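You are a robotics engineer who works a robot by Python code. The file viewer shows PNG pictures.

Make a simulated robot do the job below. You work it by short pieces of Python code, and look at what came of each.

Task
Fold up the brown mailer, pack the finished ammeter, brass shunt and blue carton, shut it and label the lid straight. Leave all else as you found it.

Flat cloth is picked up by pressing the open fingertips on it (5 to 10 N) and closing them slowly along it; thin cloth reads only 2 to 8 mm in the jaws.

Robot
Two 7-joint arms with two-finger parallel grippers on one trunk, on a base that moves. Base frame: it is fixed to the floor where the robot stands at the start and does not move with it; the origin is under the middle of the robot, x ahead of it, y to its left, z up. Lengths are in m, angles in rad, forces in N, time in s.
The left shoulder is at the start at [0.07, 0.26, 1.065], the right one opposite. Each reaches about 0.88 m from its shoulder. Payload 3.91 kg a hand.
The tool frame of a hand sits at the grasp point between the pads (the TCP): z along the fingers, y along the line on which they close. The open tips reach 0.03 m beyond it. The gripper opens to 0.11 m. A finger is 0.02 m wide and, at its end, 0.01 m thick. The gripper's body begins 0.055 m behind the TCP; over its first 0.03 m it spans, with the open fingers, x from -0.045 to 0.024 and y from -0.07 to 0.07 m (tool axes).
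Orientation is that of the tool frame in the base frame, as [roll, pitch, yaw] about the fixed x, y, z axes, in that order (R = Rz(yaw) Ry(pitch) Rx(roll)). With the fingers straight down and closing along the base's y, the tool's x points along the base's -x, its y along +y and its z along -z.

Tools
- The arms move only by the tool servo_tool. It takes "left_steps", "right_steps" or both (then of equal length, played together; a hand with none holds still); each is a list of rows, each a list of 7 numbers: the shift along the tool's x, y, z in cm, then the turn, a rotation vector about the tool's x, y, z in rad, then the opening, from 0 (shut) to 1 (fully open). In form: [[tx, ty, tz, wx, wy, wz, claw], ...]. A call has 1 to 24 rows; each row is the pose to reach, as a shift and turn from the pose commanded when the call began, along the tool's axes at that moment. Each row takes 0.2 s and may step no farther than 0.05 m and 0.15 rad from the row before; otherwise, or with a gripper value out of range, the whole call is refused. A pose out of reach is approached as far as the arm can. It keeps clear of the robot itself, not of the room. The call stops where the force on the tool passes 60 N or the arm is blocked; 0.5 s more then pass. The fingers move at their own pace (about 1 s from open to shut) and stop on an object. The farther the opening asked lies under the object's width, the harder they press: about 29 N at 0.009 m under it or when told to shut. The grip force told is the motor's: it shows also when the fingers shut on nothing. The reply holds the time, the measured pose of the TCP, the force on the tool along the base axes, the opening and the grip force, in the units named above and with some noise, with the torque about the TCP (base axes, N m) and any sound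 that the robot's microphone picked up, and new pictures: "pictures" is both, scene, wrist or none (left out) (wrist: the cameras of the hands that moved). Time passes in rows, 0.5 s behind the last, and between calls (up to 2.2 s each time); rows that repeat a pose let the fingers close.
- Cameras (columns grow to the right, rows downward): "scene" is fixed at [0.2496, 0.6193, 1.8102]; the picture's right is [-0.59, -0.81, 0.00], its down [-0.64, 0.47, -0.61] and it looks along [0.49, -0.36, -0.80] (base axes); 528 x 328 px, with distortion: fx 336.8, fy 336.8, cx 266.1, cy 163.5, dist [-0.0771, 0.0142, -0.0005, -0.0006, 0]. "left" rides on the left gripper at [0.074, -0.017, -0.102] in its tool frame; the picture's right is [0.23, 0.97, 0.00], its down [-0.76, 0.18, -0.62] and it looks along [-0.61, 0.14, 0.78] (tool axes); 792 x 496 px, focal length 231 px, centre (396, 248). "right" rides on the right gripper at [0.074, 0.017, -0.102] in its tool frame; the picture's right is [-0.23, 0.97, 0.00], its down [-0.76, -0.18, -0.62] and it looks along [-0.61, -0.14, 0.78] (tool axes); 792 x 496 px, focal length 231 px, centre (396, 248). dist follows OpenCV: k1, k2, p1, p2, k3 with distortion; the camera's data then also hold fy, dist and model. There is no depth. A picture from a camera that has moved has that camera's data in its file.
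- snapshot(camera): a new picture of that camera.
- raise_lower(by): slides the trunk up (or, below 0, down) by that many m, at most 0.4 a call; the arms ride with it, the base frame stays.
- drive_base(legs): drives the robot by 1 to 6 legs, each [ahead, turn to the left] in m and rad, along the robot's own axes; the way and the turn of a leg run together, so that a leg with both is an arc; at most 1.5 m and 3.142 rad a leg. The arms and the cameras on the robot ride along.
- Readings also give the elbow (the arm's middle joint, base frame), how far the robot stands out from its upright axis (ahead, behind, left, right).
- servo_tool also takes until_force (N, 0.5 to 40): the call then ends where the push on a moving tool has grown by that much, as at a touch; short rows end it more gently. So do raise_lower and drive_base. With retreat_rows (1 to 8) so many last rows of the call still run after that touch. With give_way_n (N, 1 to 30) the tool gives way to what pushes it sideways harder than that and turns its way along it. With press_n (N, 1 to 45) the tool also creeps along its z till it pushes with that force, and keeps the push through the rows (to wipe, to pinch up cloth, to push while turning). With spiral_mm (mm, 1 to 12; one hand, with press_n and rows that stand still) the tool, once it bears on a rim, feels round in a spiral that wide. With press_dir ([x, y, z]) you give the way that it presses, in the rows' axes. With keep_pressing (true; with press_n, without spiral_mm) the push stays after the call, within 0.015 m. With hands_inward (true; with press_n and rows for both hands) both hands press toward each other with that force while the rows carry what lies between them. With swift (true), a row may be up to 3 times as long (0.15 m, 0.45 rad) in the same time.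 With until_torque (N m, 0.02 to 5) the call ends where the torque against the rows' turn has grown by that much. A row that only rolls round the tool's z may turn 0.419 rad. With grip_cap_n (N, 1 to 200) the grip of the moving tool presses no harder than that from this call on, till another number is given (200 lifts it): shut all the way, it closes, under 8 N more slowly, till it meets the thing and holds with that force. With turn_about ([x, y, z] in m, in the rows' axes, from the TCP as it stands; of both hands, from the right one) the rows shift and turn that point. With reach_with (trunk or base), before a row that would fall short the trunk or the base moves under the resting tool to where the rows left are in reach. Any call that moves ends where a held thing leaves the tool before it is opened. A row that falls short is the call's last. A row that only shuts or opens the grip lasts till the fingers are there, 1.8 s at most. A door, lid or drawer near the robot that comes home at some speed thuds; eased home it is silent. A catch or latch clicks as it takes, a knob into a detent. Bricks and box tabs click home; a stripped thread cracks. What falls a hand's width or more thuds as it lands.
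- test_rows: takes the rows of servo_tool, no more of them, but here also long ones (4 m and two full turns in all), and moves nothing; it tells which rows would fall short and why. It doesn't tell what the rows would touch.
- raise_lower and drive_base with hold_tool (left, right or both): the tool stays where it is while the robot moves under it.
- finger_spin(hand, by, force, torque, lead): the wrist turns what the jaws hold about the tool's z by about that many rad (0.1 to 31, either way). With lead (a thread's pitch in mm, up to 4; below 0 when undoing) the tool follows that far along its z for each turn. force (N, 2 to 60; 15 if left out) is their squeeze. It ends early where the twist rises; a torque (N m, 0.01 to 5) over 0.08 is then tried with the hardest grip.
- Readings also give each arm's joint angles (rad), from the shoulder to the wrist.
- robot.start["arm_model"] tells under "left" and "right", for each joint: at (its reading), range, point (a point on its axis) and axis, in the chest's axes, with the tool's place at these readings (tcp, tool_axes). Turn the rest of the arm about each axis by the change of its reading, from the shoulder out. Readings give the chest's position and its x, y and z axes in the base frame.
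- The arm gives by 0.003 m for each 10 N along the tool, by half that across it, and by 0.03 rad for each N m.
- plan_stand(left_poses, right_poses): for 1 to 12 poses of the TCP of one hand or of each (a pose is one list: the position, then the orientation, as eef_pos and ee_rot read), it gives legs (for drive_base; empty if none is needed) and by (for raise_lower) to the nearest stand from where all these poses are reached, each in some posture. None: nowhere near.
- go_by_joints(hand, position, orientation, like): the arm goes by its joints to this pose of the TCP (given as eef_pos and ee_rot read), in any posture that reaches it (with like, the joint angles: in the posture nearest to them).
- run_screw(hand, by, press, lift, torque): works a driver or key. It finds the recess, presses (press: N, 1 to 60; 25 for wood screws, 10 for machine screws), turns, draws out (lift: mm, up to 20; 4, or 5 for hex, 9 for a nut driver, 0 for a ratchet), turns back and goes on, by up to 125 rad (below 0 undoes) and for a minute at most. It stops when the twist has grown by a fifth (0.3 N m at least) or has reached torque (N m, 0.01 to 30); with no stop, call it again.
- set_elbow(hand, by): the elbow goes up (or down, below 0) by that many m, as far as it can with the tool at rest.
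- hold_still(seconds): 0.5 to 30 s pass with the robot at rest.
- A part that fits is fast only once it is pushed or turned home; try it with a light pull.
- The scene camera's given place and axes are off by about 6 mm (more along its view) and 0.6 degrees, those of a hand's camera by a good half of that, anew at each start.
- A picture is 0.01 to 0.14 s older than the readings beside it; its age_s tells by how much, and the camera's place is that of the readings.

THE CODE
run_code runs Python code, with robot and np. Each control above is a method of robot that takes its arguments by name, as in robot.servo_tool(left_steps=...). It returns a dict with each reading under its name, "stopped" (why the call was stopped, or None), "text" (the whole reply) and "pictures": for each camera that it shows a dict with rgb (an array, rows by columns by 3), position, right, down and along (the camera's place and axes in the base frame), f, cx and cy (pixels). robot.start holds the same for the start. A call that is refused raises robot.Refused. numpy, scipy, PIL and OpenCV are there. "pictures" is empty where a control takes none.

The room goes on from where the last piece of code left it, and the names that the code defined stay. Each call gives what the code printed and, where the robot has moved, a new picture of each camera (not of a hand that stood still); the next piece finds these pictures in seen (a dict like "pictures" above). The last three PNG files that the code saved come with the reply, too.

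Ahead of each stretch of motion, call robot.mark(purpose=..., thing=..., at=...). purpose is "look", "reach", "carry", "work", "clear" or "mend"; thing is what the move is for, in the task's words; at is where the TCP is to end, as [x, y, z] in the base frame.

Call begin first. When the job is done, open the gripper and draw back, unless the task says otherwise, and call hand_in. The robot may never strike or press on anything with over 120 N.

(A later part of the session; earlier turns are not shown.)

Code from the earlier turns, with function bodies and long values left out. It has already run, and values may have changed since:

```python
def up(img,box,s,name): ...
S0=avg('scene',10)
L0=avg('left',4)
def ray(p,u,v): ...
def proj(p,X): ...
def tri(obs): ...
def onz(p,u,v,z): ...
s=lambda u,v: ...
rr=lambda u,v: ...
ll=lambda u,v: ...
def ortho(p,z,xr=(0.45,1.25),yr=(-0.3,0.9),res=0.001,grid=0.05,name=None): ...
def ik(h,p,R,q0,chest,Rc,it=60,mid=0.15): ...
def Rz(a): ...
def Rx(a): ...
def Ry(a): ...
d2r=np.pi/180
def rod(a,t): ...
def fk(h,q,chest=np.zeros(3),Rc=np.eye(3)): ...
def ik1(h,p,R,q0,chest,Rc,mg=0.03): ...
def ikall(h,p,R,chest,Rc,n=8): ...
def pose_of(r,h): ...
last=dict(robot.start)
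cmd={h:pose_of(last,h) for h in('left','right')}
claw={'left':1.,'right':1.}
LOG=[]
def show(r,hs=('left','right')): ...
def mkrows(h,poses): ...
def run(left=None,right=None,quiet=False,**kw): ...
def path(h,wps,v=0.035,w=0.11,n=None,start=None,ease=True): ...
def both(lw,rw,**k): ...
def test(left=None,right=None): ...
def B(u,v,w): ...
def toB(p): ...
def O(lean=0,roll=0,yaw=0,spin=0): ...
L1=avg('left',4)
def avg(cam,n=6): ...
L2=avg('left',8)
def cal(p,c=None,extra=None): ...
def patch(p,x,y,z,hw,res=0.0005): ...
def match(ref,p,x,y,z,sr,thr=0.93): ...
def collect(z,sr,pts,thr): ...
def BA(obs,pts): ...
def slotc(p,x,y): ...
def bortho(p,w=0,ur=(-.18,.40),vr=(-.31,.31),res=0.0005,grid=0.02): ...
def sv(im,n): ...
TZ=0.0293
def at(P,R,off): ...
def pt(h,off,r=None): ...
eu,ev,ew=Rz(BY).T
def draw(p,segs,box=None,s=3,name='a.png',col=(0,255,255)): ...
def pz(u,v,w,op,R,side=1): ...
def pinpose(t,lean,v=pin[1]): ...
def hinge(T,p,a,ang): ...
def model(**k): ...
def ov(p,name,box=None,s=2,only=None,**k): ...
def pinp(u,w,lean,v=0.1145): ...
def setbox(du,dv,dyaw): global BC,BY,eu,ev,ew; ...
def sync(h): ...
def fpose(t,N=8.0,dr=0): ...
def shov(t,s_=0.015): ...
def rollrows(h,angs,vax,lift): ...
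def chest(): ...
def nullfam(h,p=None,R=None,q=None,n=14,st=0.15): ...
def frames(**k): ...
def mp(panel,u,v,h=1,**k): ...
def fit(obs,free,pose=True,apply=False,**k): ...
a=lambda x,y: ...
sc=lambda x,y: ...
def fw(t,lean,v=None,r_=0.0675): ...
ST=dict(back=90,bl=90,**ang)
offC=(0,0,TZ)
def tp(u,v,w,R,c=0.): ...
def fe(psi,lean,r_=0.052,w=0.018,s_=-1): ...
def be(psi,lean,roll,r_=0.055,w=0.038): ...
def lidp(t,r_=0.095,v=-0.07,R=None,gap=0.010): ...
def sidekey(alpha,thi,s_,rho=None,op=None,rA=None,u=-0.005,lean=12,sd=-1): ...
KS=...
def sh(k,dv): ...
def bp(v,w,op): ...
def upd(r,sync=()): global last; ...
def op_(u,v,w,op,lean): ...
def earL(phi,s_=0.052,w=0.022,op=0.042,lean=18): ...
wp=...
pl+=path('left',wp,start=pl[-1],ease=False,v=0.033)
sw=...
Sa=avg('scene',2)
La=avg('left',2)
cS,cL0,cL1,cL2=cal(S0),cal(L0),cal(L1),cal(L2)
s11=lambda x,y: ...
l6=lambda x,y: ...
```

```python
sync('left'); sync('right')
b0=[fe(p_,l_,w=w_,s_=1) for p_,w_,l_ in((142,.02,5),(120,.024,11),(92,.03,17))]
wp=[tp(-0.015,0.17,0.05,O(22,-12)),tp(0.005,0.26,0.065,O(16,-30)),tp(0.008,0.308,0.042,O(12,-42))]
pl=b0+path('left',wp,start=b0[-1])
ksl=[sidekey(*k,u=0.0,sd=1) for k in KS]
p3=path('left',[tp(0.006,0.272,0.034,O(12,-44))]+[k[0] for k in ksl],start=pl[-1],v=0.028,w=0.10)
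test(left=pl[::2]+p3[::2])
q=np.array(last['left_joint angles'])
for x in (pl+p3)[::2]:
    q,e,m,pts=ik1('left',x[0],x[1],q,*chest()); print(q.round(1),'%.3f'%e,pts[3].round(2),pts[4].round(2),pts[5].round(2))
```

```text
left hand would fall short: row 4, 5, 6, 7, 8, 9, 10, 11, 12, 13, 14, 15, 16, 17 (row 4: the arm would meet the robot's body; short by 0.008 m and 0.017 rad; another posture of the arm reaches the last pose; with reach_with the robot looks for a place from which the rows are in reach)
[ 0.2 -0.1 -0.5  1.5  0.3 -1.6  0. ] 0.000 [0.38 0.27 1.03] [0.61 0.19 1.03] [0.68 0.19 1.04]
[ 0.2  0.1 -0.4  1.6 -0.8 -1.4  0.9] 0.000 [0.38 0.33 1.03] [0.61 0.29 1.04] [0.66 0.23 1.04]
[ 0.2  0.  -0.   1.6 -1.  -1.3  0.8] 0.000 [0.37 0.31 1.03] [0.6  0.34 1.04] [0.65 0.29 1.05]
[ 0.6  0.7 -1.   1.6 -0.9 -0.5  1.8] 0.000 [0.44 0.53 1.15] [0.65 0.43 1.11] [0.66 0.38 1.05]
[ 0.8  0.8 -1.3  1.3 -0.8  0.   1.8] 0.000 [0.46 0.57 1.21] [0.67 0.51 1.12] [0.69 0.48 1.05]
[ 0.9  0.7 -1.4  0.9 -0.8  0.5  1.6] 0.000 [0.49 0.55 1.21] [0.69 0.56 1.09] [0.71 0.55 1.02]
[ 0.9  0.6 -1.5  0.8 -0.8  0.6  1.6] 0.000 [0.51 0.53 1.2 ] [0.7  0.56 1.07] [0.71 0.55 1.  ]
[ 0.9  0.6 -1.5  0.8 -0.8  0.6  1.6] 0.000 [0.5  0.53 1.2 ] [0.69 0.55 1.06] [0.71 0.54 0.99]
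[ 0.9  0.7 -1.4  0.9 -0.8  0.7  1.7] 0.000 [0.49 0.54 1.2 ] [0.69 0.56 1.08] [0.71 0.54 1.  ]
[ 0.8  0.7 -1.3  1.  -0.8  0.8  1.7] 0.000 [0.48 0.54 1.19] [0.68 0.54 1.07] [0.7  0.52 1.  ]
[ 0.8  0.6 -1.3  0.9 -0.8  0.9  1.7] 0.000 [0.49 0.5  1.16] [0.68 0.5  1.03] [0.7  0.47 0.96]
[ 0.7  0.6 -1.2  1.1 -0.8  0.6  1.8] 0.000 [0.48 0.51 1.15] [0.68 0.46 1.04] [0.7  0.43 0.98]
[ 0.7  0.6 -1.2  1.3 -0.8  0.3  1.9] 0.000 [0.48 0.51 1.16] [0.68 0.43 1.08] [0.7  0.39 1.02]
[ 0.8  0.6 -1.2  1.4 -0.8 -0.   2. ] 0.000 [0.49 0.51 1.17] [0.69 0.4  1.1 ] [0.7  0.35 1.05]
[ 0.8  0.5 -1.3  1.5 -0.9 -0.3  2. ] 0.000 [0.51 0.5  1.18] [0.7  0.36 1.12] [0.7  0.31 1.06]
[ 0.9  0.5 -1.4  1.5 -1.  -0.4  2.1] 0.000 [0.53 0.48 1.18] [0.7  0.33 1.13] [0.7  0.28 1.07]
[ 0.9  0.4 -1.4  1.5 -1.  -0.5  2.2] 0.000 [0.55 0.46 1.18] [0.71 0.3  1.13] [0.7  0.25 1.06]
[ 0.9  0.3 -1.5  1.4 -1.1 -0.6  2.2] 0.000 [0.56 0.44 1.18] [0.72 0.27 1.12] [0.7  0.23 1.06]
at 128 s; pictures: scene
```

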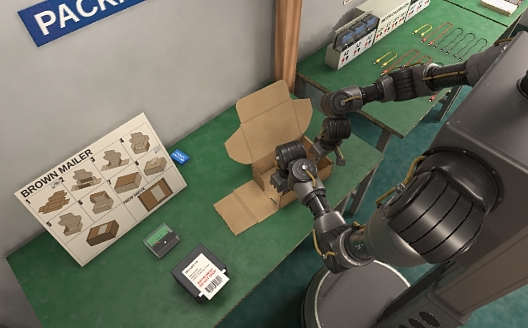

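```python
def variant(l1,r1,l2,r2,v1=0.17,yw=0):
    wp=[tp(-0.015,v1,0.05,O(l1,-r1,yw*0.6)),tp(0.005,0.27,0.065,O(l2,-r2,yw)),tp(0.008,0.308,0.042,O(12,-42))]
    return b0+path('left',wp,start=b0[-1])
for args in[(30,8,35,30),(35,5,42,25),(25,0,30,10,0.2),(32,10,32,40),(28,0,40,0,0.18,-45),(25,3,22,15,0.21)]:
    pl=variant(*args); print(args,len(pl),end=' '); test(left=pl+[k[0] for k in ksl[:5]])
```

```text
(30, 8, 35, 30) 15 left hand would fall short: row 17, 20 (row 17: joint 4, 5 at its end (1 is at the shoulder); short by 0.019 m and 0.052 rad; another posture of the arm reaches the last pose; with reach_with the robot looks for a place from which the rows are in reach)
(35, 5, 42, 25) 17 left hand would fall short: row 19, 22 (row 19: joint 4, 5 at its end (1 is at the shoulder); short by 0.019 m and 0.052 rad; another posture of the arm reaches the last pose; with reach_with the robot looks for a place from which the rows are in reach)
(25, 0, 30, 10, 0.2) 16 left hand would fall short: row 18, 21 (row 18: joint 4, 5 at its end (1 is at the shoulder); short by 0.019 m and 0.052 rad; another posture of the arm reaches the last pose; with reach_with the robot looks for a place from which the rows are in reach)
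(32, 10, 32, 40) 16 left hand would fall short: row 18, 21 (row 18: joint 4, 5 at its end (1 is at the shoulder); short by 0.019 m and 0.052 rad; another posture of the arm reaches the last pose; with reach_with the robot looks for a place from which the rows are in reach)
(28, 0, 40, 0, 0.18, -45) 24 every row is in reach
(25, 3, 22, 15, 0.21) 14 left hand would fall short: row 16, 19 (row 16: joint 4, 5 at its end (1 is at the shoulder); short by 0.02 m and 0.052 rad; another posture of the arm reaches the last pose; with reach_with the robot looks for a place from which the rows are in reach)
at 128 s; pictures: scene
```

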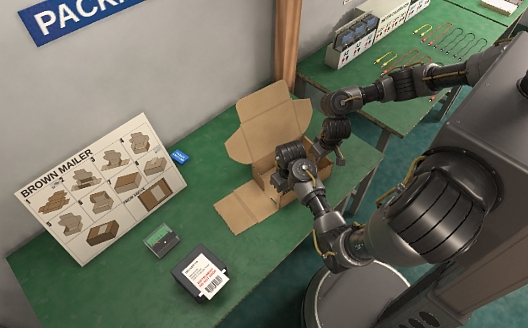

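```python
for args in[(24,4,26,20,0.19,-20),(24,4,28,15,0.19,-30),(24,8,26,25,0.18,-25),(26,0,34,8,0.18,-35),(22,6,22,28,0.19,-15)]:
    pl=variant(*args); print(args,len(pl),end=' '); n=24-9; sub=[pl[int(i)] for i in np.linspace(0,len(pl)-1,min(n,len(pl)))]
    test(left=sub+[k[0] for k in ksl])
```

```text
(24, 4, 26, 20, 0.19, -20) 15 every row is in reach
(24, 4, 28, 15, 0.19, -30) 17 every row is in reach
(24, 8, 26, 25, 0.18, -25) 15 every row is in reach
(26, 0, 34, 8, 0.18, -35) 19 every row is in reach
(22, 6, 22, 28, 0.19, -15) 14 left hand would fall short: row 14 (row 14: the arm can't take that pose from this posture; short by 0.008 m and 0.052 rad; another posture of the arm reaches the last pose; with reach_with the robot looks for a place from which the rows are in reach)
at 128 s; pictures: scene
```

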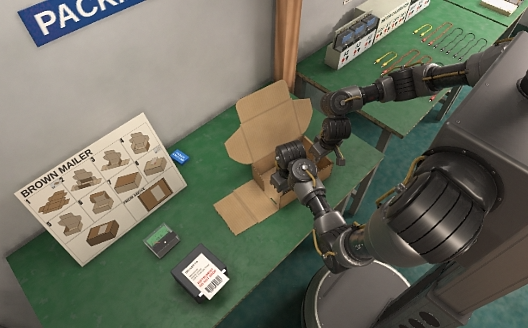

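```python
def gpts(h,c):
    sy=-1 if h=='left' else 1; o=c*0.055; P_=[]
    for z in np.linspace(-0.055,0.03,8):
        t=0.01 if z>0.005 else 0.016
        P_+=[(x,s_*(o+y),z) for x in(-.01,.01) for y in(0,t) for s_ in(1,-1)]
    yb=max(0.062,o+0.017)
    P_+=[(x,y,z) for x in np.linspace(-.045,.024,4) for y in np.linspace(-yb,yb,7) for z in(-.055,-.07,-.085)]
    P_+=[(x,y,z) for x in(-.047,.04) for y in np.linspace(-.06,.06,5) for z in(-.10,-.125)]
    P_+=[(0.074+x,sy*0.017+y,-0.102+z) for x in(-.018,.005,.028) for y in(-.023,.023) for z in(-.03,-.01,.012)]
    P_+=[(0.06*np.cos(a),0.06*np.sin(a),z) for a in np.arange(0,6.28,0.52) for z in(-.15,-.19,-.23)]
    return np.array(P_)
OBS={'disp':(np.array([0.626,0.561,0.836]),np.array([0.055,0.058,0.038]),11.5),'label':(np.array([0.595,0.557,0.874]),np.array([0.058,0.039,0.002]),11.9),'meter':(np.array([0.7925,0.6087,0.82]),np.array([0.033,0.043,0.021]),13)}
def clear(h,ps,obs=None):
    out={}
    for i,(p,R,c) in enumerate(ps):
        X=gpts(h,c)@R.T+p; ds={'table':X[:,2].min()-0.8}
        for n,(c0,hs,yw) in (obs or OBS).items():
            d=np.abs((X-c0)@Rz(yw*d2r))-hs; ds[n]=(np.linalg.norm(np.maximum(d,0),axis=1)+np.minimum(d.max(1),0)).min()
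        for n,d in ds.items():
            if n not in out or d<out[n][0]: out[n]=(round(float(d),3),i)
    print('clear',out)
pl=variant(24,8,26,25,0.18,-25); clear('left',pl); clear('left',p3)
robot.mark(purpose='reach',thing='brown mailer',at=pl[-1][0].tolist())
r=run(left=pl); sync('left')
La=avg('left',2); ST.update(fl=90); ov(La,'a.png',(200,0,792,360),2.5,**ST)
test(left=[k[0] for k in ksl])
pr=rollrows('right',[0,1.5,4,6.5,8.5,9],-0.1195,0.0035); test(right=pr)
```

```text
clear {'table': (0.021, 0), 'disp': (0.02, 14), 'label': (0.039, 14), 'meter': (0.042, 14)}
clear {'table': (0.027, 1), 'disp': (0.006, 1), 'label': (0.032, 2), 'meter': (0.051, 0)}
t 132.6 stopped: None
 left: p [0.7506 0.4429 0.8652] err mm [-0.9  0.6 -0.4] rot err 0.008 F [-0.3, -1.1, 0.2] M [-0.01, 0.01, -0.01] w 0.0 g 22.5 q [ 0.93  0.48 -1.18  0.32 -1.21  0.53  1.12]
  > left joints allow a turn about the tool's z of: [5.585, -1.92]
  > stops so far: 1
every row is in reach
every row is in reach
at 133 s; pictures: scene, left, a.png
```

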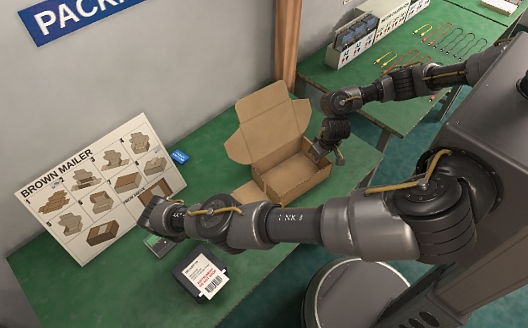

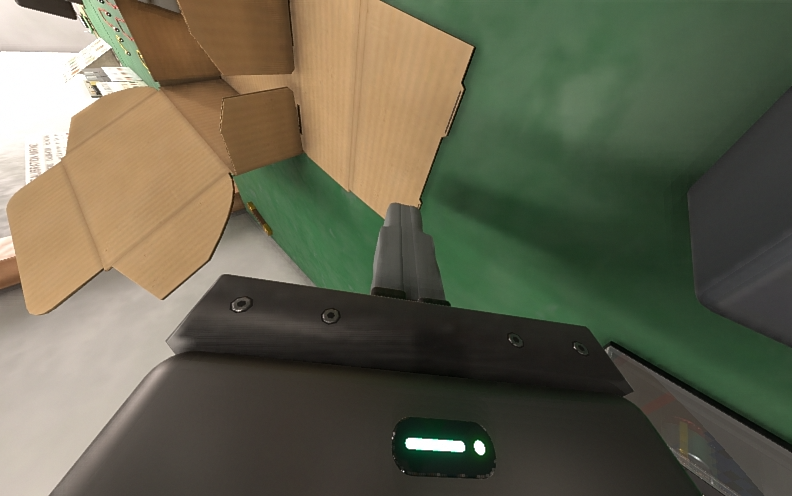

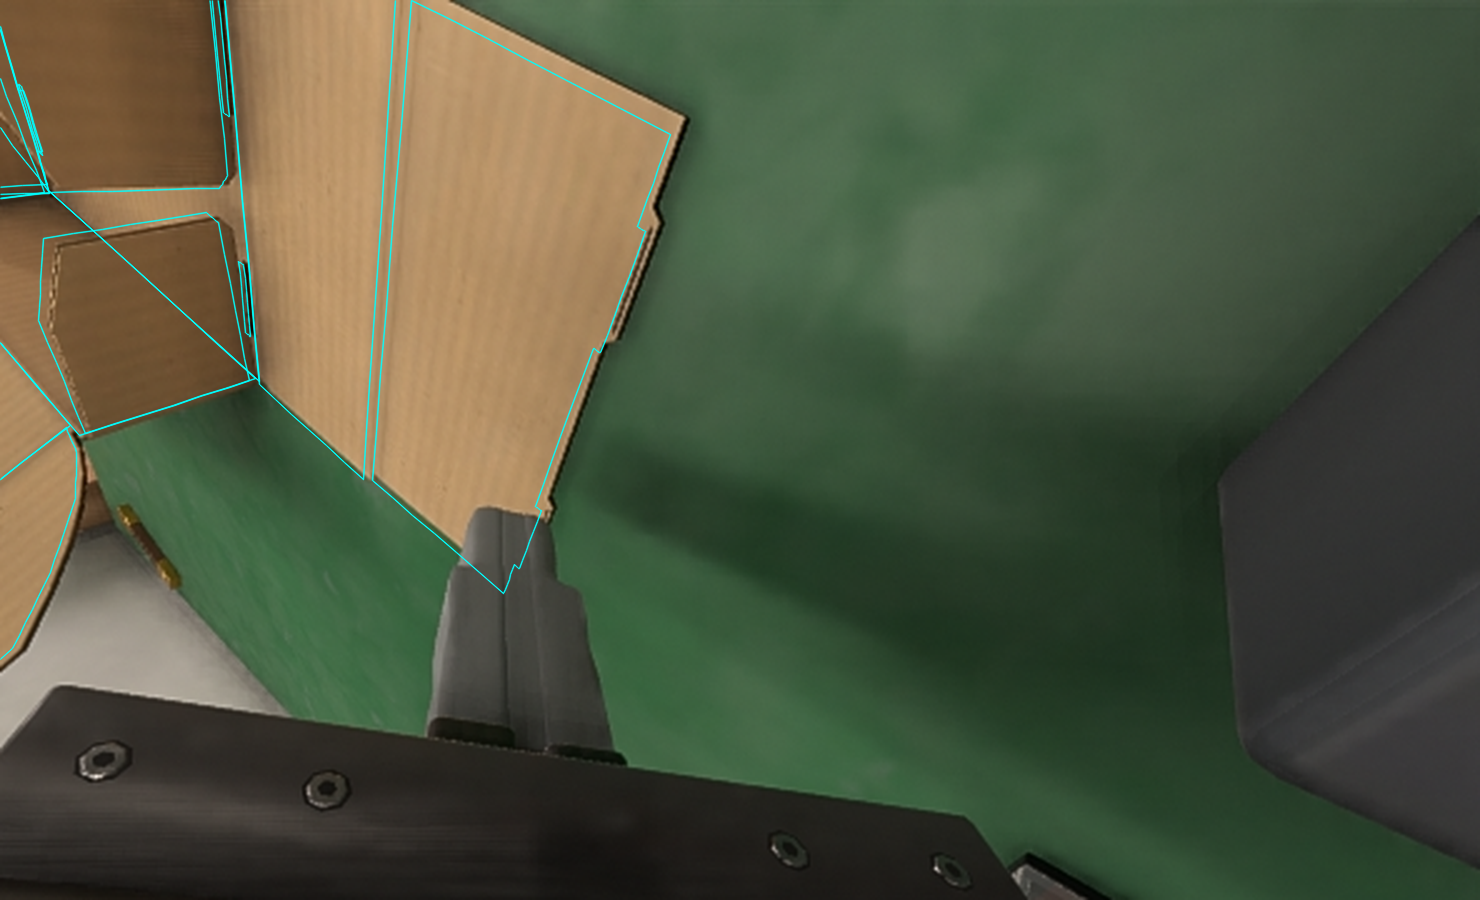

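```python
pr=rollrows('right',[0,1.5,4,6.5,8.8,10],-0.1195,0.0035)
robot.mark(purpose='work',thing='brown mailer',at=pr[-1][0].tolist())
r=run(right=pr)
La=avg('left',2)
segs=[([B(u,0.2915-0.006*(w/0.06),w) for u in(0.0715,-0.0715)],int(w*1000)) for w in(0,0.02,0.04,0.05,0.06,0.07)]
draw(La,segs,(150,0,600,330),3,'a.png'); print(pt('left',offC))
```

```text
t 134.1 stopped: None
 right: p [ 0.7308 -0.0064  0.8583] err mm [ 1.7 -0.2  3.6] rot err 0.007 F [-0.6, -0.6, 11.7] M [-0.03, -0.25, 0.0] w 0.0088 g 29.1 q [ 0.72  0.38 -1.27  1.57 -1.09 -0.88  2.49]
  > right joints allow a turn about the tool's z of: [2.967, -6.109]
  > stops so far: 1
[0.009  0.3074 0.0408]
at 134 s; pictures: scene, right, a.png
```

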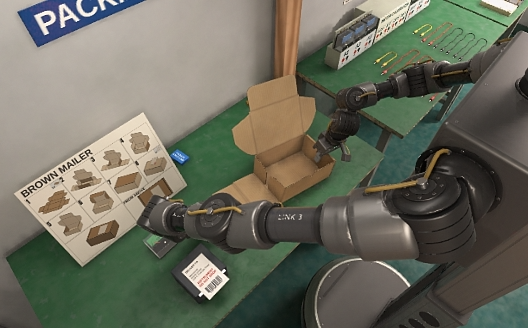

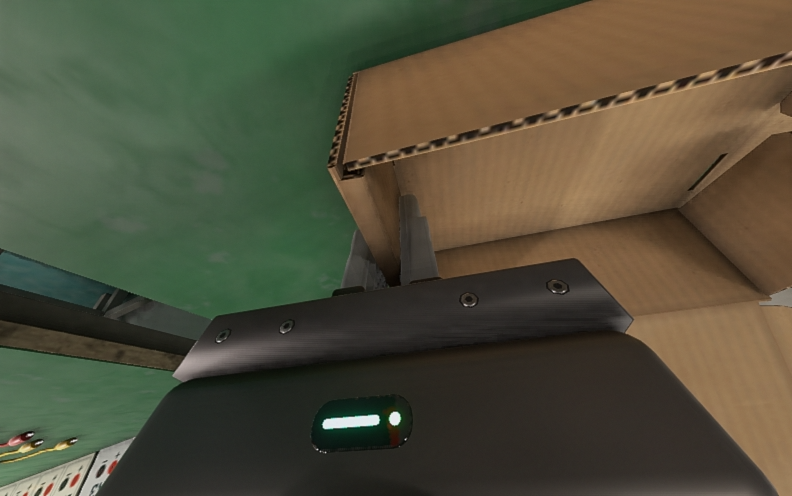

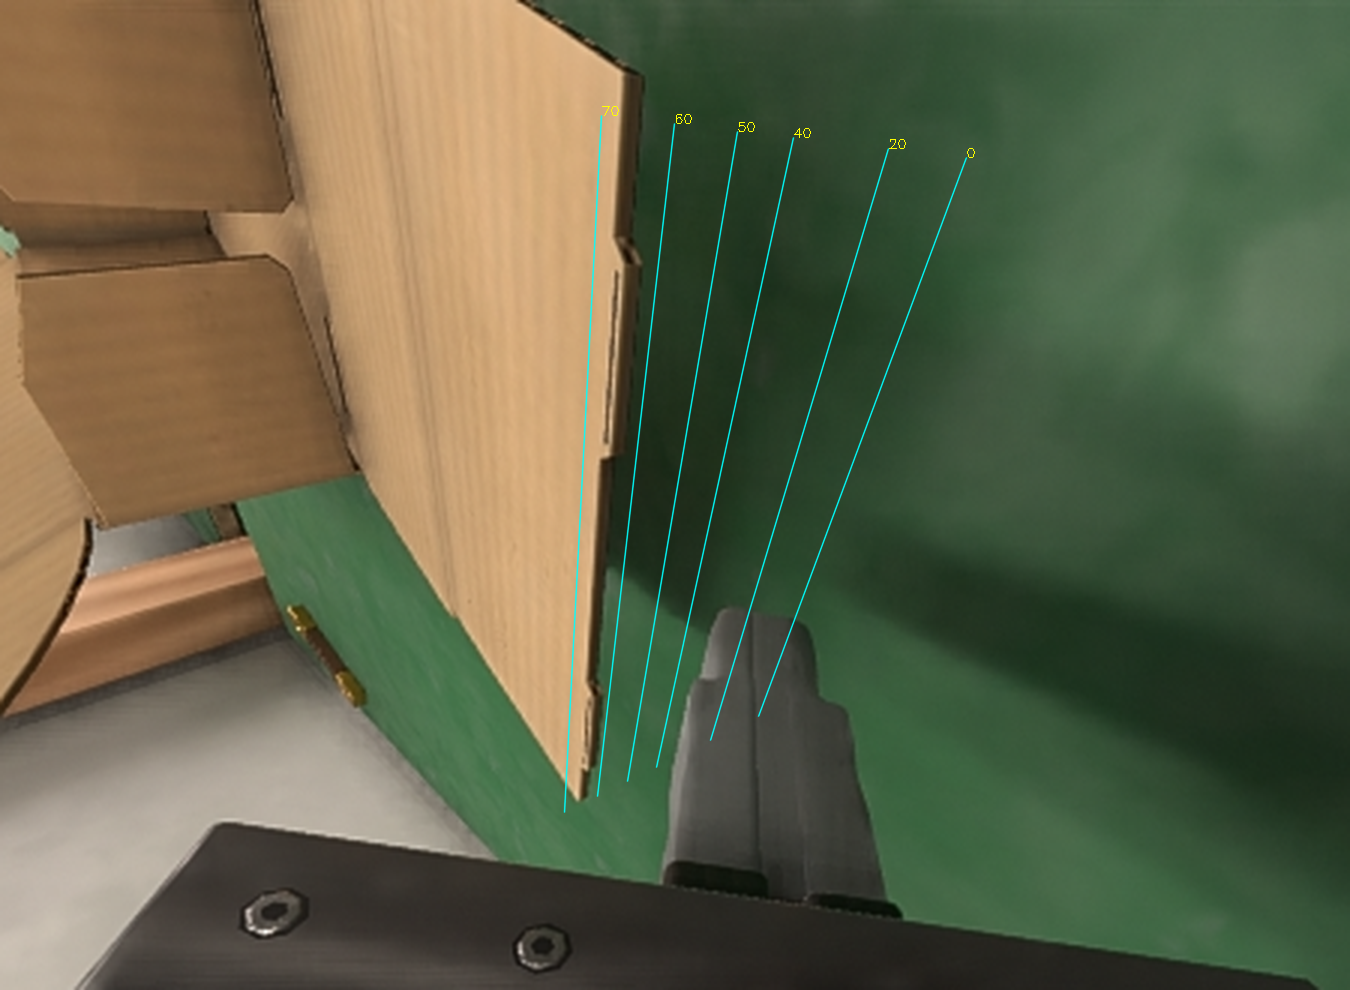

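```python
ksl=[sidekey(*k,u=uu,sd=1) for k,uu in zip(KS,[0.014,0.008,0.002,0,0,0,0,0,0])]
pl=path('left',[tp(0.016,0.274,0.040,O(12,-43))]+[k[0] for k in ksl[:6]],v=0.028,w=0.10); clear('left',pl); print(len(pl))
pr=[(cmd['right'][0],cmd['right'][1],0.)]*2+rollrows('right',[-1.5,-4,-6.5,-8.5,-10],-0.1195,0.0)
pr=[(p-ew*0.004*np.clip((i-2)/4,0,1),R,c) for i,(p,R,c) in enumerate(pr)]
robot.mark(purpose='work',thing='brown mailer',at=pl[-1][0].tolist())
r=run(left=pl,right=pr)
Ra=avg('right',2); La=avg('left',2); Sa=avg('scene',3)
ST.update(ol=90,sl=42,il=43)
ov(La,'a.png',(0,0,792,400),2,**ST); ov(Ra,'c.png',(292,0,792,400),3,**ST)
```

```text
clear {'table': (0.033, 1), 'disp': (0.016, 1), 'label': (0.039, 0), 'meter': (0.053, 0)}
18
t 138.3 stopped: None
 left: p [0.7406 0.2201 0.9039] err mm [-0.3  0.8  1.2] rot err 0.008 F [0.3, 3.1, -0.6] M [0.03, 0.01, -0.01] w 0.0733 g 2.4 q [ 0.62  0.45 -0.82  1.43 -1.14 -0.39  1.84]
 right: p [0.7306 0.0013 0.8567] err mm [ 1.3 -2.2  6.5] rot err 0.005 F [-1.6, -5.3, 23.1] M [-0.17, -0.26, 0.11] w 0.0089 g 29.2 q [ 0.77  0.24 -1.28  1.43 -1.35 -0.97  2.66]
  > left joints allow a turn about the tool's z of: [5.585, -1.396]
  > right joints allow a turn about the tool's z of: [3.316, -6.283]
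  > stops so far: 1
at 138 s; pictures: scene, right, left, a.png, c.png
```

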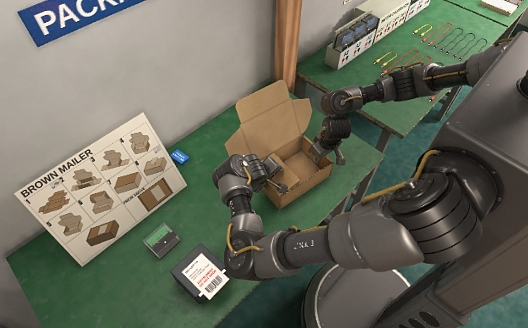

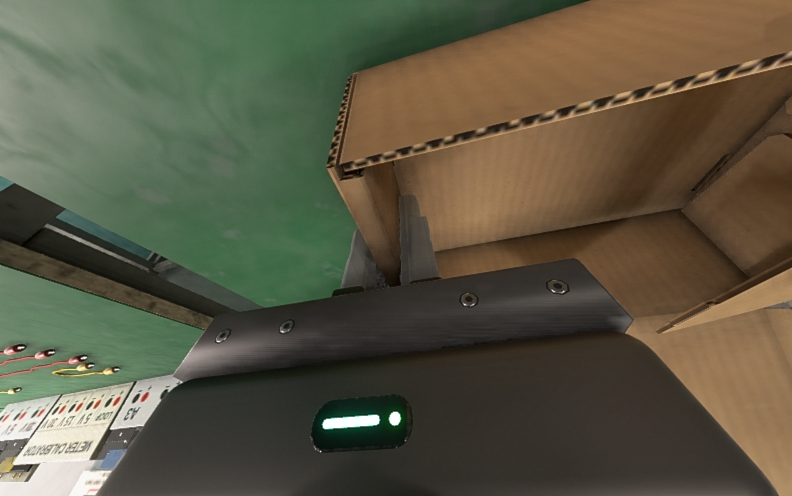

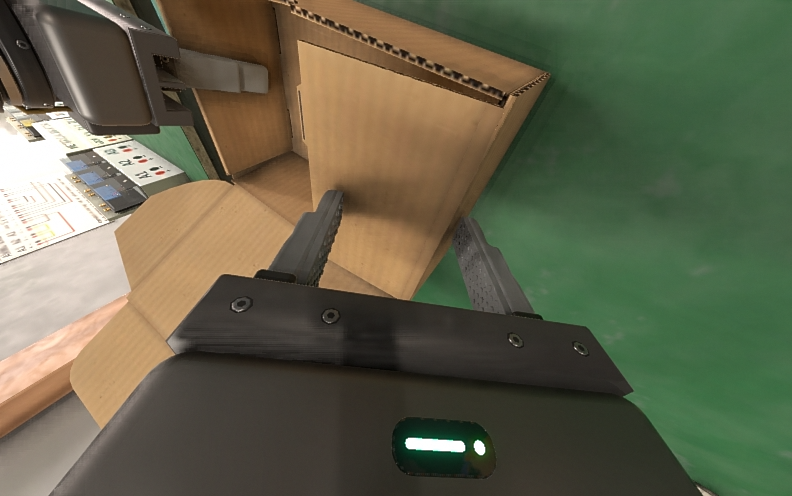

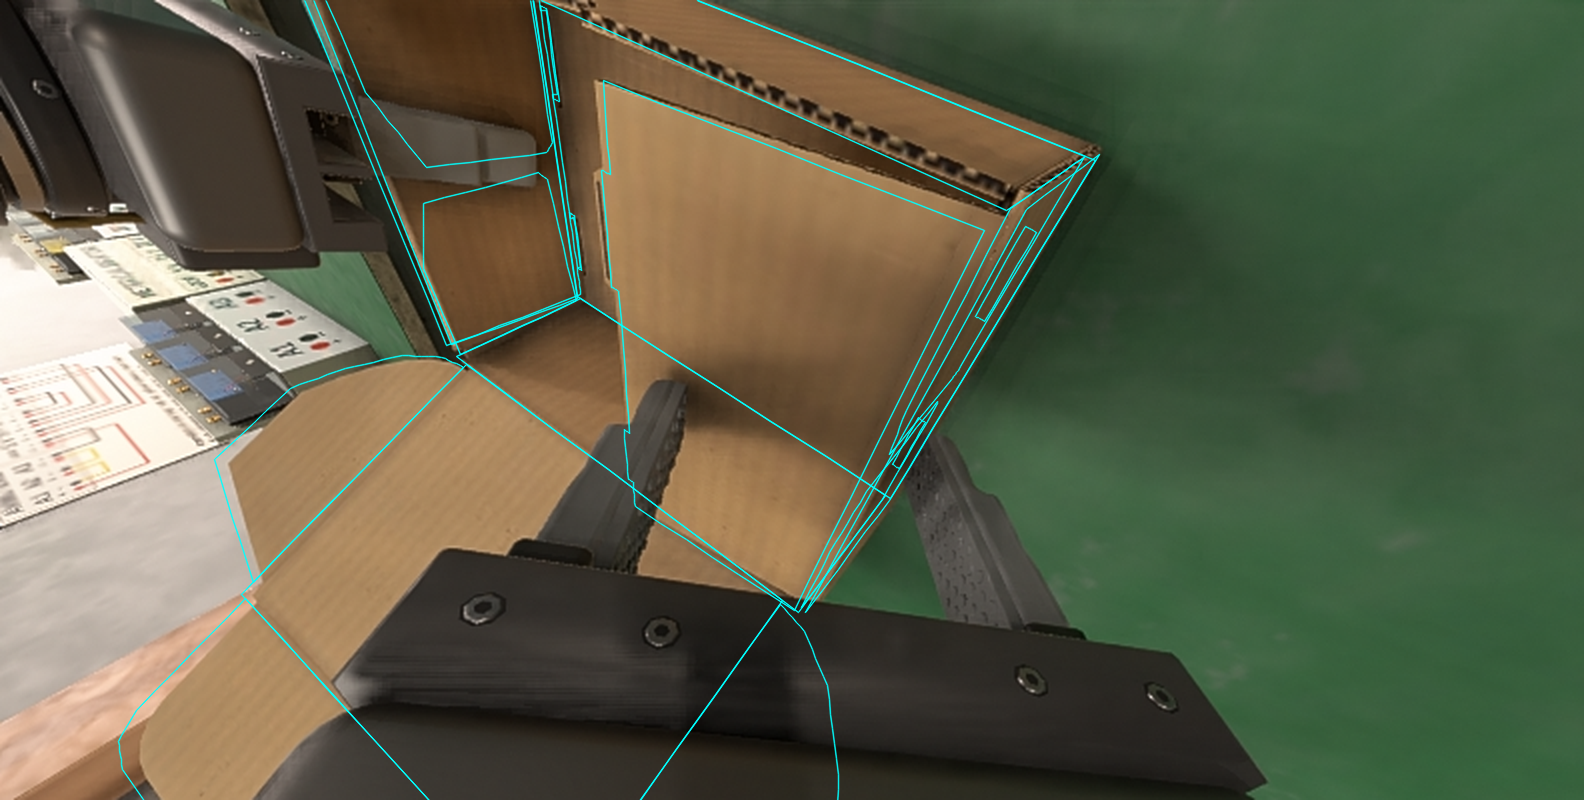

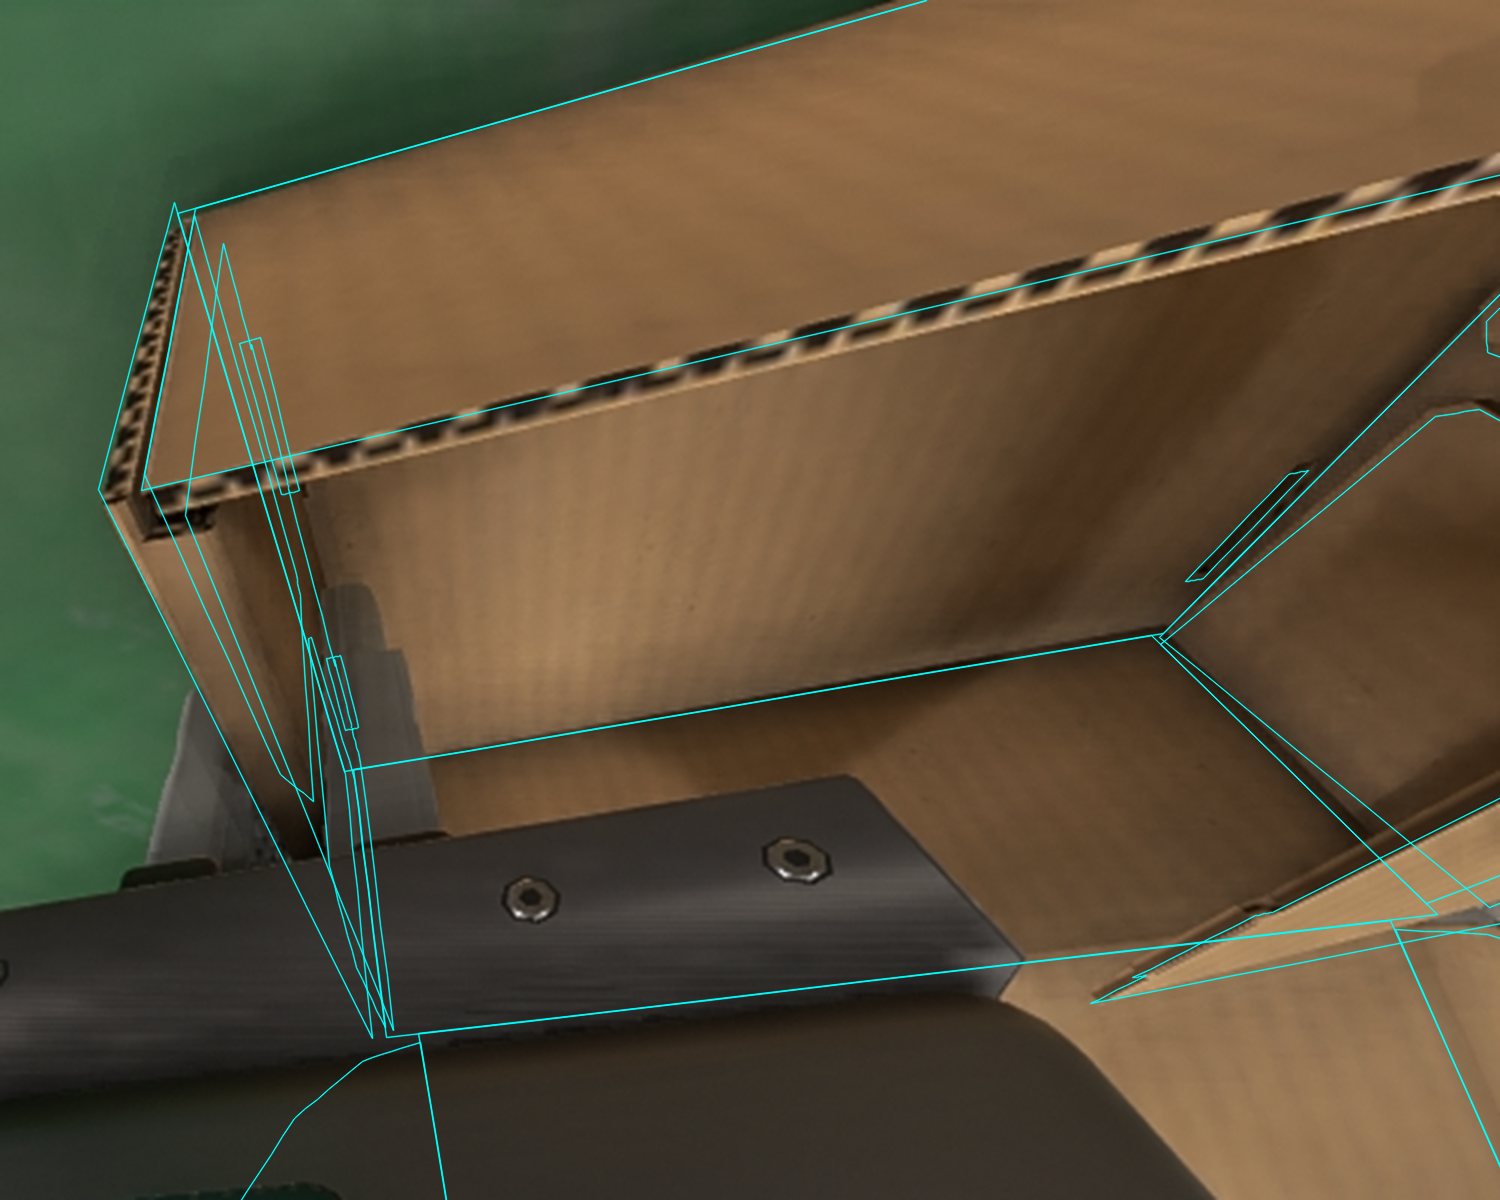

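```python
pl=path('left',[sh(ksl[6][0],0.001),sh(ksl[7][0],0.002)],v=0.011,w=0.09)
robot.mark(purpose='work',thing='brown mailer',at=pl[-1][0].tolist())
r=run(left=pl,grip_cap_n=28)
def bl_(v,w,op,rl=-1): R=O(12,rl); return (at(B(0.0,v,w),R,(0,-op/2,TZ)),R,op/0.11)
if np.linalg.norm(last['left_wrist_force'])<10 and last['left_gripper_force']<10:
    pl=[bl_(0.082,0.036,0.041,-3),bl_(0.089,0.032,0.036,-2),bl_(0.095,0.032,0.034),bl_(0.100,0.034,0.034),bl_(0.105,0.036,0.034),bl_(0.110,0.0375,0.034),bl_(0.114,0.038,0.034)]
    r=run(left=pl); show(last,('right',)); print('B',pt('left',(0,-0.017,TZ)))
Ra=avg('right',2); La=avg('left',2)
up(La['rgb'],(150,0,650,330),3,'a.png'); up(Ra['rgb'],(612,100,792,300),6,'c.png')
```

```text
t 140.2 stopped: None
 left: p [0.7405 0.2146 0.8738] err mm [-0.4 -1.9  1.9] rot err 0.006 F [0.6, 1.8, 3.6] M [0.03, -0.04, 0.02] w 0.0461 g 1.9 q [ 0.72  0.3  -1.02  1.38 -1.25 -0.86  2.  ]
  > left joints allow a turn about the tool's z of: [5.76, -3.316]
  > stops so far: 1
t 141.4 stopped: stopped in row 4 (left hand): the held thing left the tool; the commanded pose is now the measured one
 left: p [0.7421 0.2221 0.8628] err mm [-0.5 -1.1  0.1] rot err 0.000 F [-1.3, -2.7, 0.2] M [-0.02, 0.02, 0.0] w 0.0345 g 0.9 q [ 0.72  0.29 -1.05  1.35 -1.24 -0.9   1.98]
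  > left joints allow a turn about the tool's z of: [5.76, -3.491]
  > stops so far: 1
  > stopped in row 4 (left hand): the held thing left the tool; the commanded pose is now the measured one
t 141.4 stopped: stopped in row 4 (left hand): the held thing left the tool; the commanded pose is now the measured one
 right: p [0.7318 0.0021 0.8573] err mm [ 2.5 -1.4  7.1] rot err 0.006 F [-0.2, 2.1, 2.1] M [0.09, -0.04, 0.07] w 0.0088 g 29.0 q [ 0.77  0.24 -1.28  1.44 -1.35 -0.97  2.66]
  > left joints allow a turn about the tool's z of: [5.76, -3.491]
  > stops so far: 1
  > stopped in row 4 (left hand): the held thing left the tool; the commanded pose is now the measured one
B [0.0008 0.0889 0.0324]
at 141 s; pictures: scene, left, a.png, c.png
```

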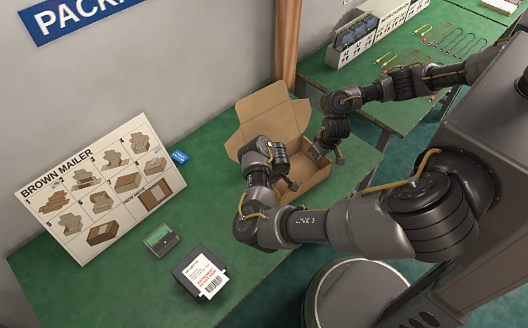

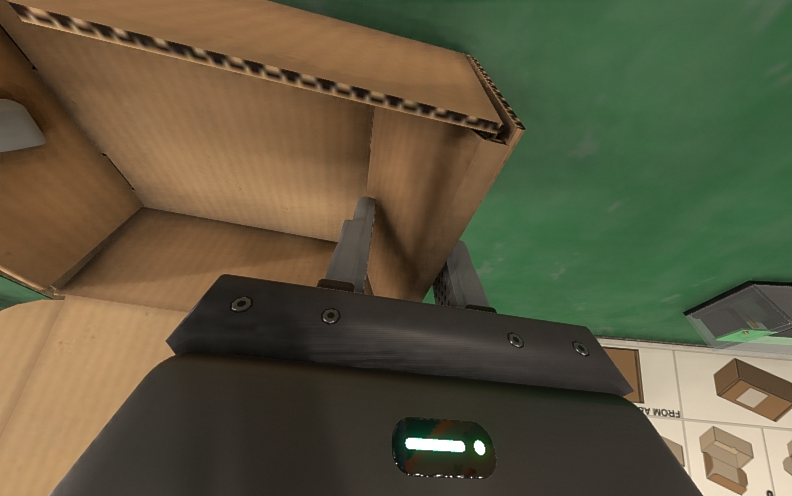

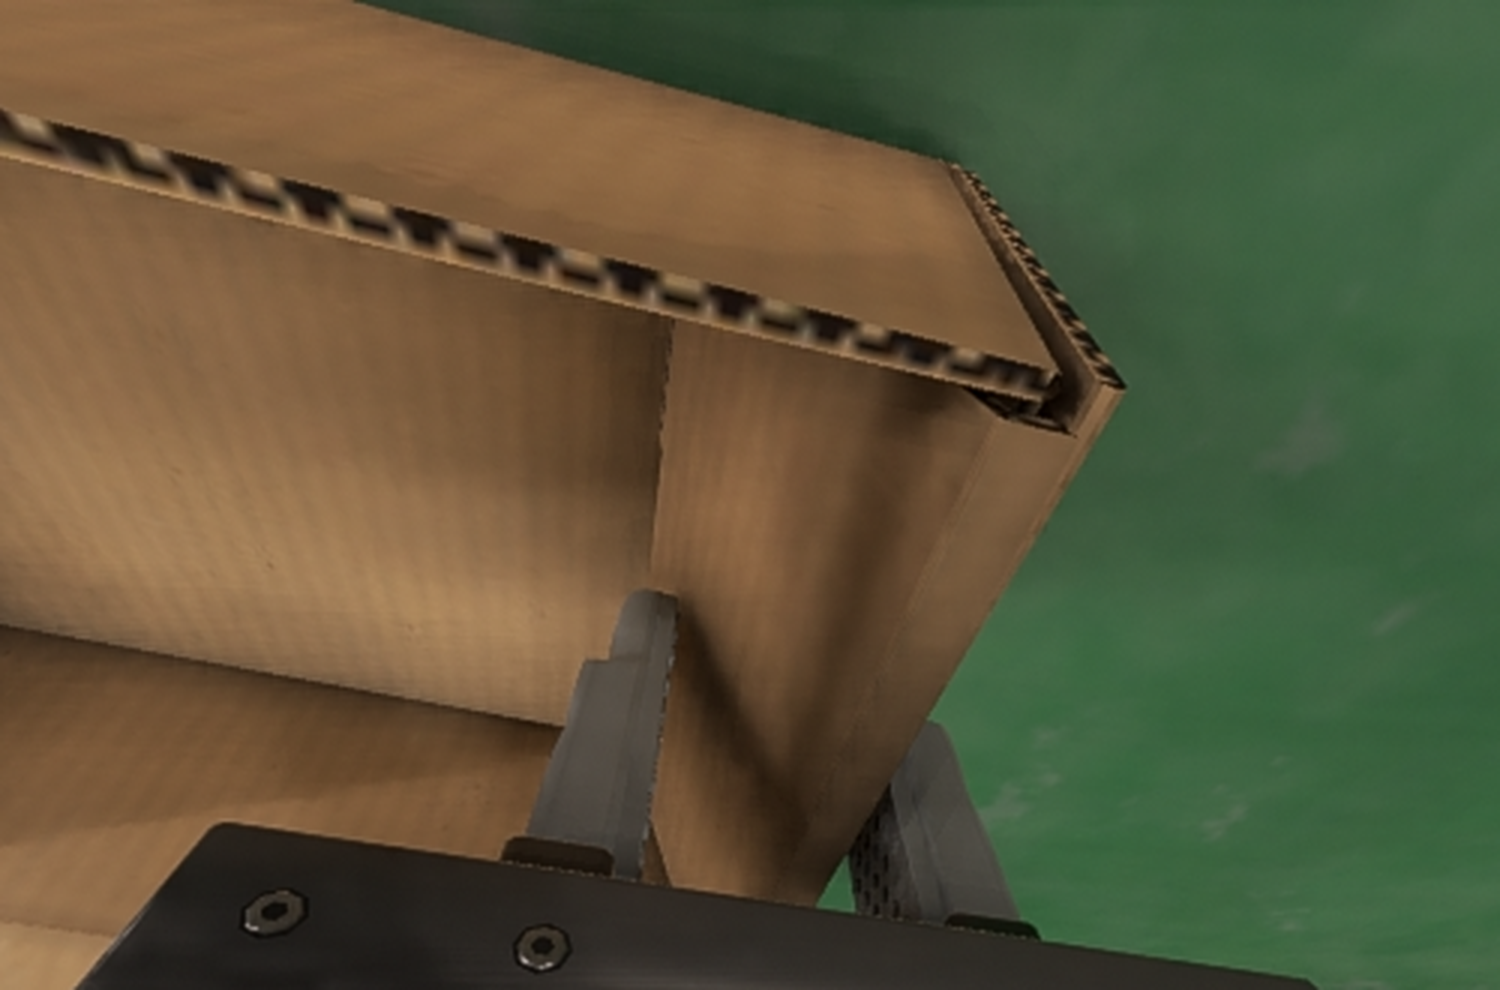

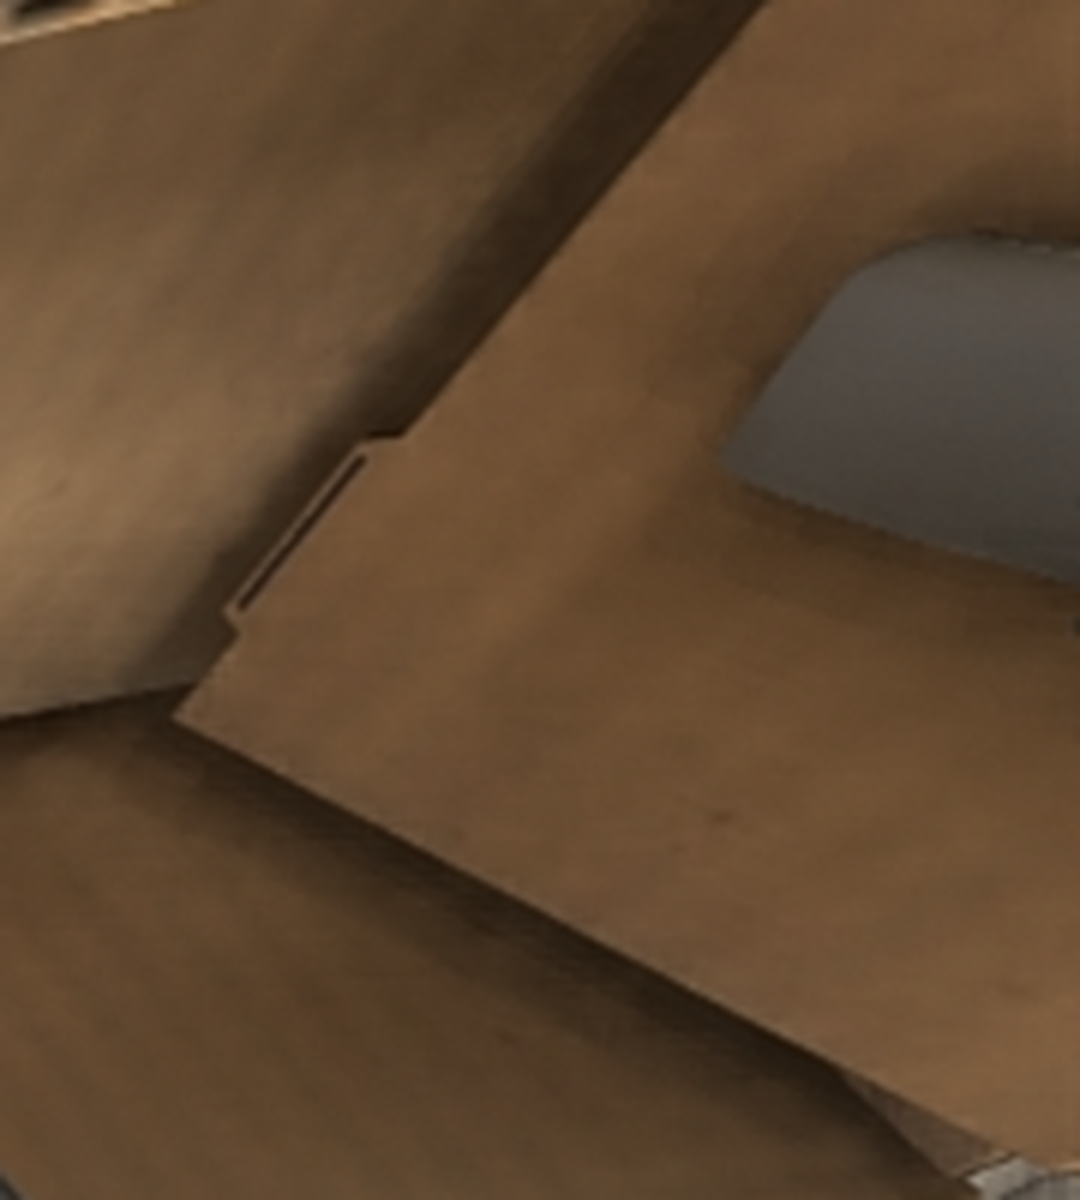

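```python
for c in ('scene','left','right'):
    r=robot.snapshot(camera=c)
    p=r['pictures'][c]
    from PIL import Image
    Image.fromarray(p['rgb']).save(f'/tmp/s_{c}.png')
print(r['text'][:1500])
for h in ('left','right'):
    print(h, cmd[h][0], toB(cmd[h][0]), claw[h])
```

```text
taken
left [0.7426 0.2232 0.8627] [-0.0045  0.108   0.0605] 0.30909090909090914
right [0.7293 0.0035 0.8502] [-0.0153 -0.1118  0.0479] 0.0
at 141 s; pictures: s_scene.png, s_left.png, s_right.png
```

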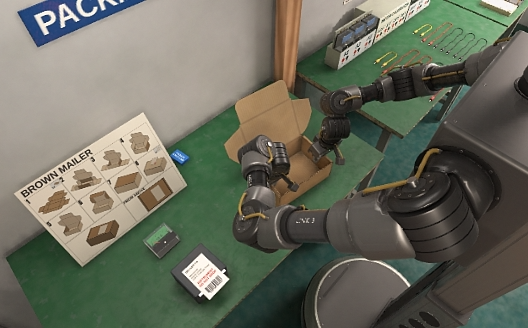

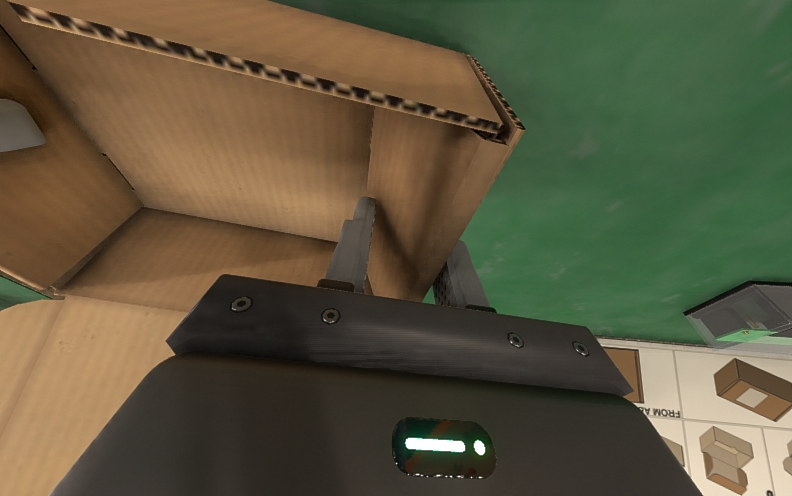

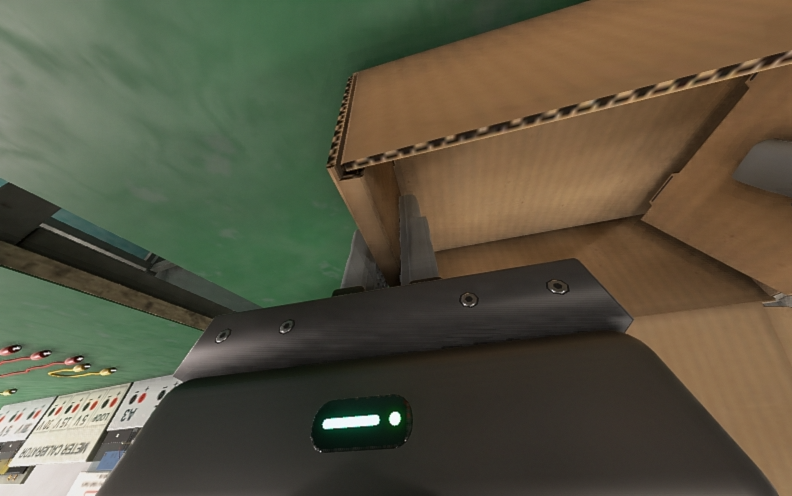

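```python
for l in LOG[-14:]:
    print(l.get('clock'), l.get('stopped'), 'L',np.round(toB(np.array(l['left_eef_pos'])),4), l['left_wrist_force'], l['left_width'], 'R',np.round(toB(np.array(l['right_eef_pos'])),4), l['right_wrist_force'], l['right_width'],l['right_gripper_force'])
print(last['text'])
```

```text
117.9 None L [0.0117 0.1181 0.0306] [-2.4, -7.6, 30.0] 0.0022 R [-0.0153 -0.1131  0.0564] [0.9, -1.8, 20.8] 0.0089 29.2
119.0 None L [0.0105 0.1033 0.0431] [0.1, 0.8, -0.1] 0.0421 R [-0.0153 -0.1127  0.0564] [-4.3, -4.9, 19.4] 0.0089 28.7
119.0 None L [0.0105 0.1033 0.0431] [0.1, 0.8, -0.1] 0.0421 R [-0.0153 -0.1127  0.0564] [-4.3, -4.9, 19.4] 0.0089 28.7
120.9 None L [0.0466 0.0371 0.0518] [-0.1, 1.8, 0.1] 0.0421 R [-0.016  -0.114   0.0553] [-3.3, -4.3, 20.6] 0.0089 29.4
124.4 None L [-0.1364  0.1263  0.0704] [-0.2, -0.8, -0.8] 0.0 R [-0.0159 -0.1139  0.0553] [-3.4, -5.3, 21.9] 0.0089 28.8
127.5 None L [-0.0523  0.0679  0.0491] [1.0, -0.1, -0.6] 0.0 R [-0.0158 -0.1137  0.0553] [-2.3, -4.4, 21.1] 0.0089 29.3
127.5 None L [-0.0523  0.0679  0.0491] [1.0, -0.1, -0.6] 0.0 R [-0.0158 -0.1137  0.0553] [-2.3, -4.4, 21.1] 0.0089 29.3
127.5 None L [-0.0523  0.0679  0.0491] [1.0, -0.1, -0.6] 0.0 R [-0.0158 -0.1137  0.0553] [-2.3, -4.4, 21.1] 0.0089 29.3
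132.6 None L [0.001  0.3278 0.0629] [-0.3, -1.1, 0.2] 0.0 R [-0.0126 -0.1125  0.0553] [-1.0, -1.7, 22.1] 0.0088 28.8
132.6 None L [0.001  0.3278 0.0629] [-0.3, -1.1, 0.2] 0.0 R [-0.0126 -0.1125  0.0553] [-1.0, -1.7, 22.1] 0.0088 28.8
134.1 None L [0.0029 0.3266 0.062 ] [0.2, -0.2, -0.5] 0.0 R [-0.0136 -0.1217  0.056 ] [-0.6, -0.6, 11.7] 0.0088 29.1
138.3 None L [-0.0064  0.1049  0.1016] [0.3, 3.1, -0.6] 0.0733 R [-0.0139 -0.114   0.0544] [-1.6, -5.3, 23.1] 0.0089 29.2
140.2 None L [-0.0065  0.0994  0.0715] [0.6, 1.8, 3.6] 0.0461 R [-0.0139 -0.114   0.0544] [0.4, -5.2, 23.0] 0.0088 29.1
141.4 stopped in row 4 (left hand): the held thing left the tool; the commanded pose is now the measured one L [-0.005   0.1069  0.0605] [-1.3, -2.7, 0.2] 0.0345 R [-0.0127 -0.1132  0.055 ] [-0.2, 2.1, 2.1] 0.0088 29.0
clock: 141.4
left_eef_pos: [0.7421, 0.2221, 0.8628]
left_ee_rot: [-3.107, 0.201, 3.132]
left_wrist_force: [-1.3, -2.7, 0.2]
left_moment: [-0.02, 0.02, 0.0]
left_width: 0.0345
left_gripper_force: 0.9
left_joint angles: [0.721, 0.293, -1.047, 1.347, -1.244, -0.895, 1.983]
left_elbow: [0.5242, 0.414, 1.1285]
right_eef_pos: [0.7318, 0.0021, 0.8573]
right_ee_rot: [3.141, 0.221, -3.136]
right_wrist_force: [-0.2, 2.1, 2.1]
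right_moment: [0.09, -0.04, 0.07]
right_width: 0.0088
right_gripper_force: 29.0
right_joint angles: [0.773, 0.241, -1.278, 1.435, -1.354, -0.969, 2.665]
right_elbow: [0.6471, -0.2393, 1.1302]
left joints allow a turn about the tool's z of: [5.76, -3.491]
trunk travel left (down, up): [-0.905, 0.035]
robot x, y, heading: [0.26, 0.0217, 0.169]
stands out: [0.559, 0.284, 0.426, 0.396]
chest position: [0.2603, 0.0217, 1.3947]
chest axes: [[0.9864, 0.1645, -0.0006], [-0.1645, 0.9864, -0.0001], [0.0006, 0.0002, 1.0]]
stops so far: 1
stopped in row 4 (left hand): the held thing left the tool; the commanded pose is now the measured one
at 141 s; pictures: none, as the robot has not moved
```

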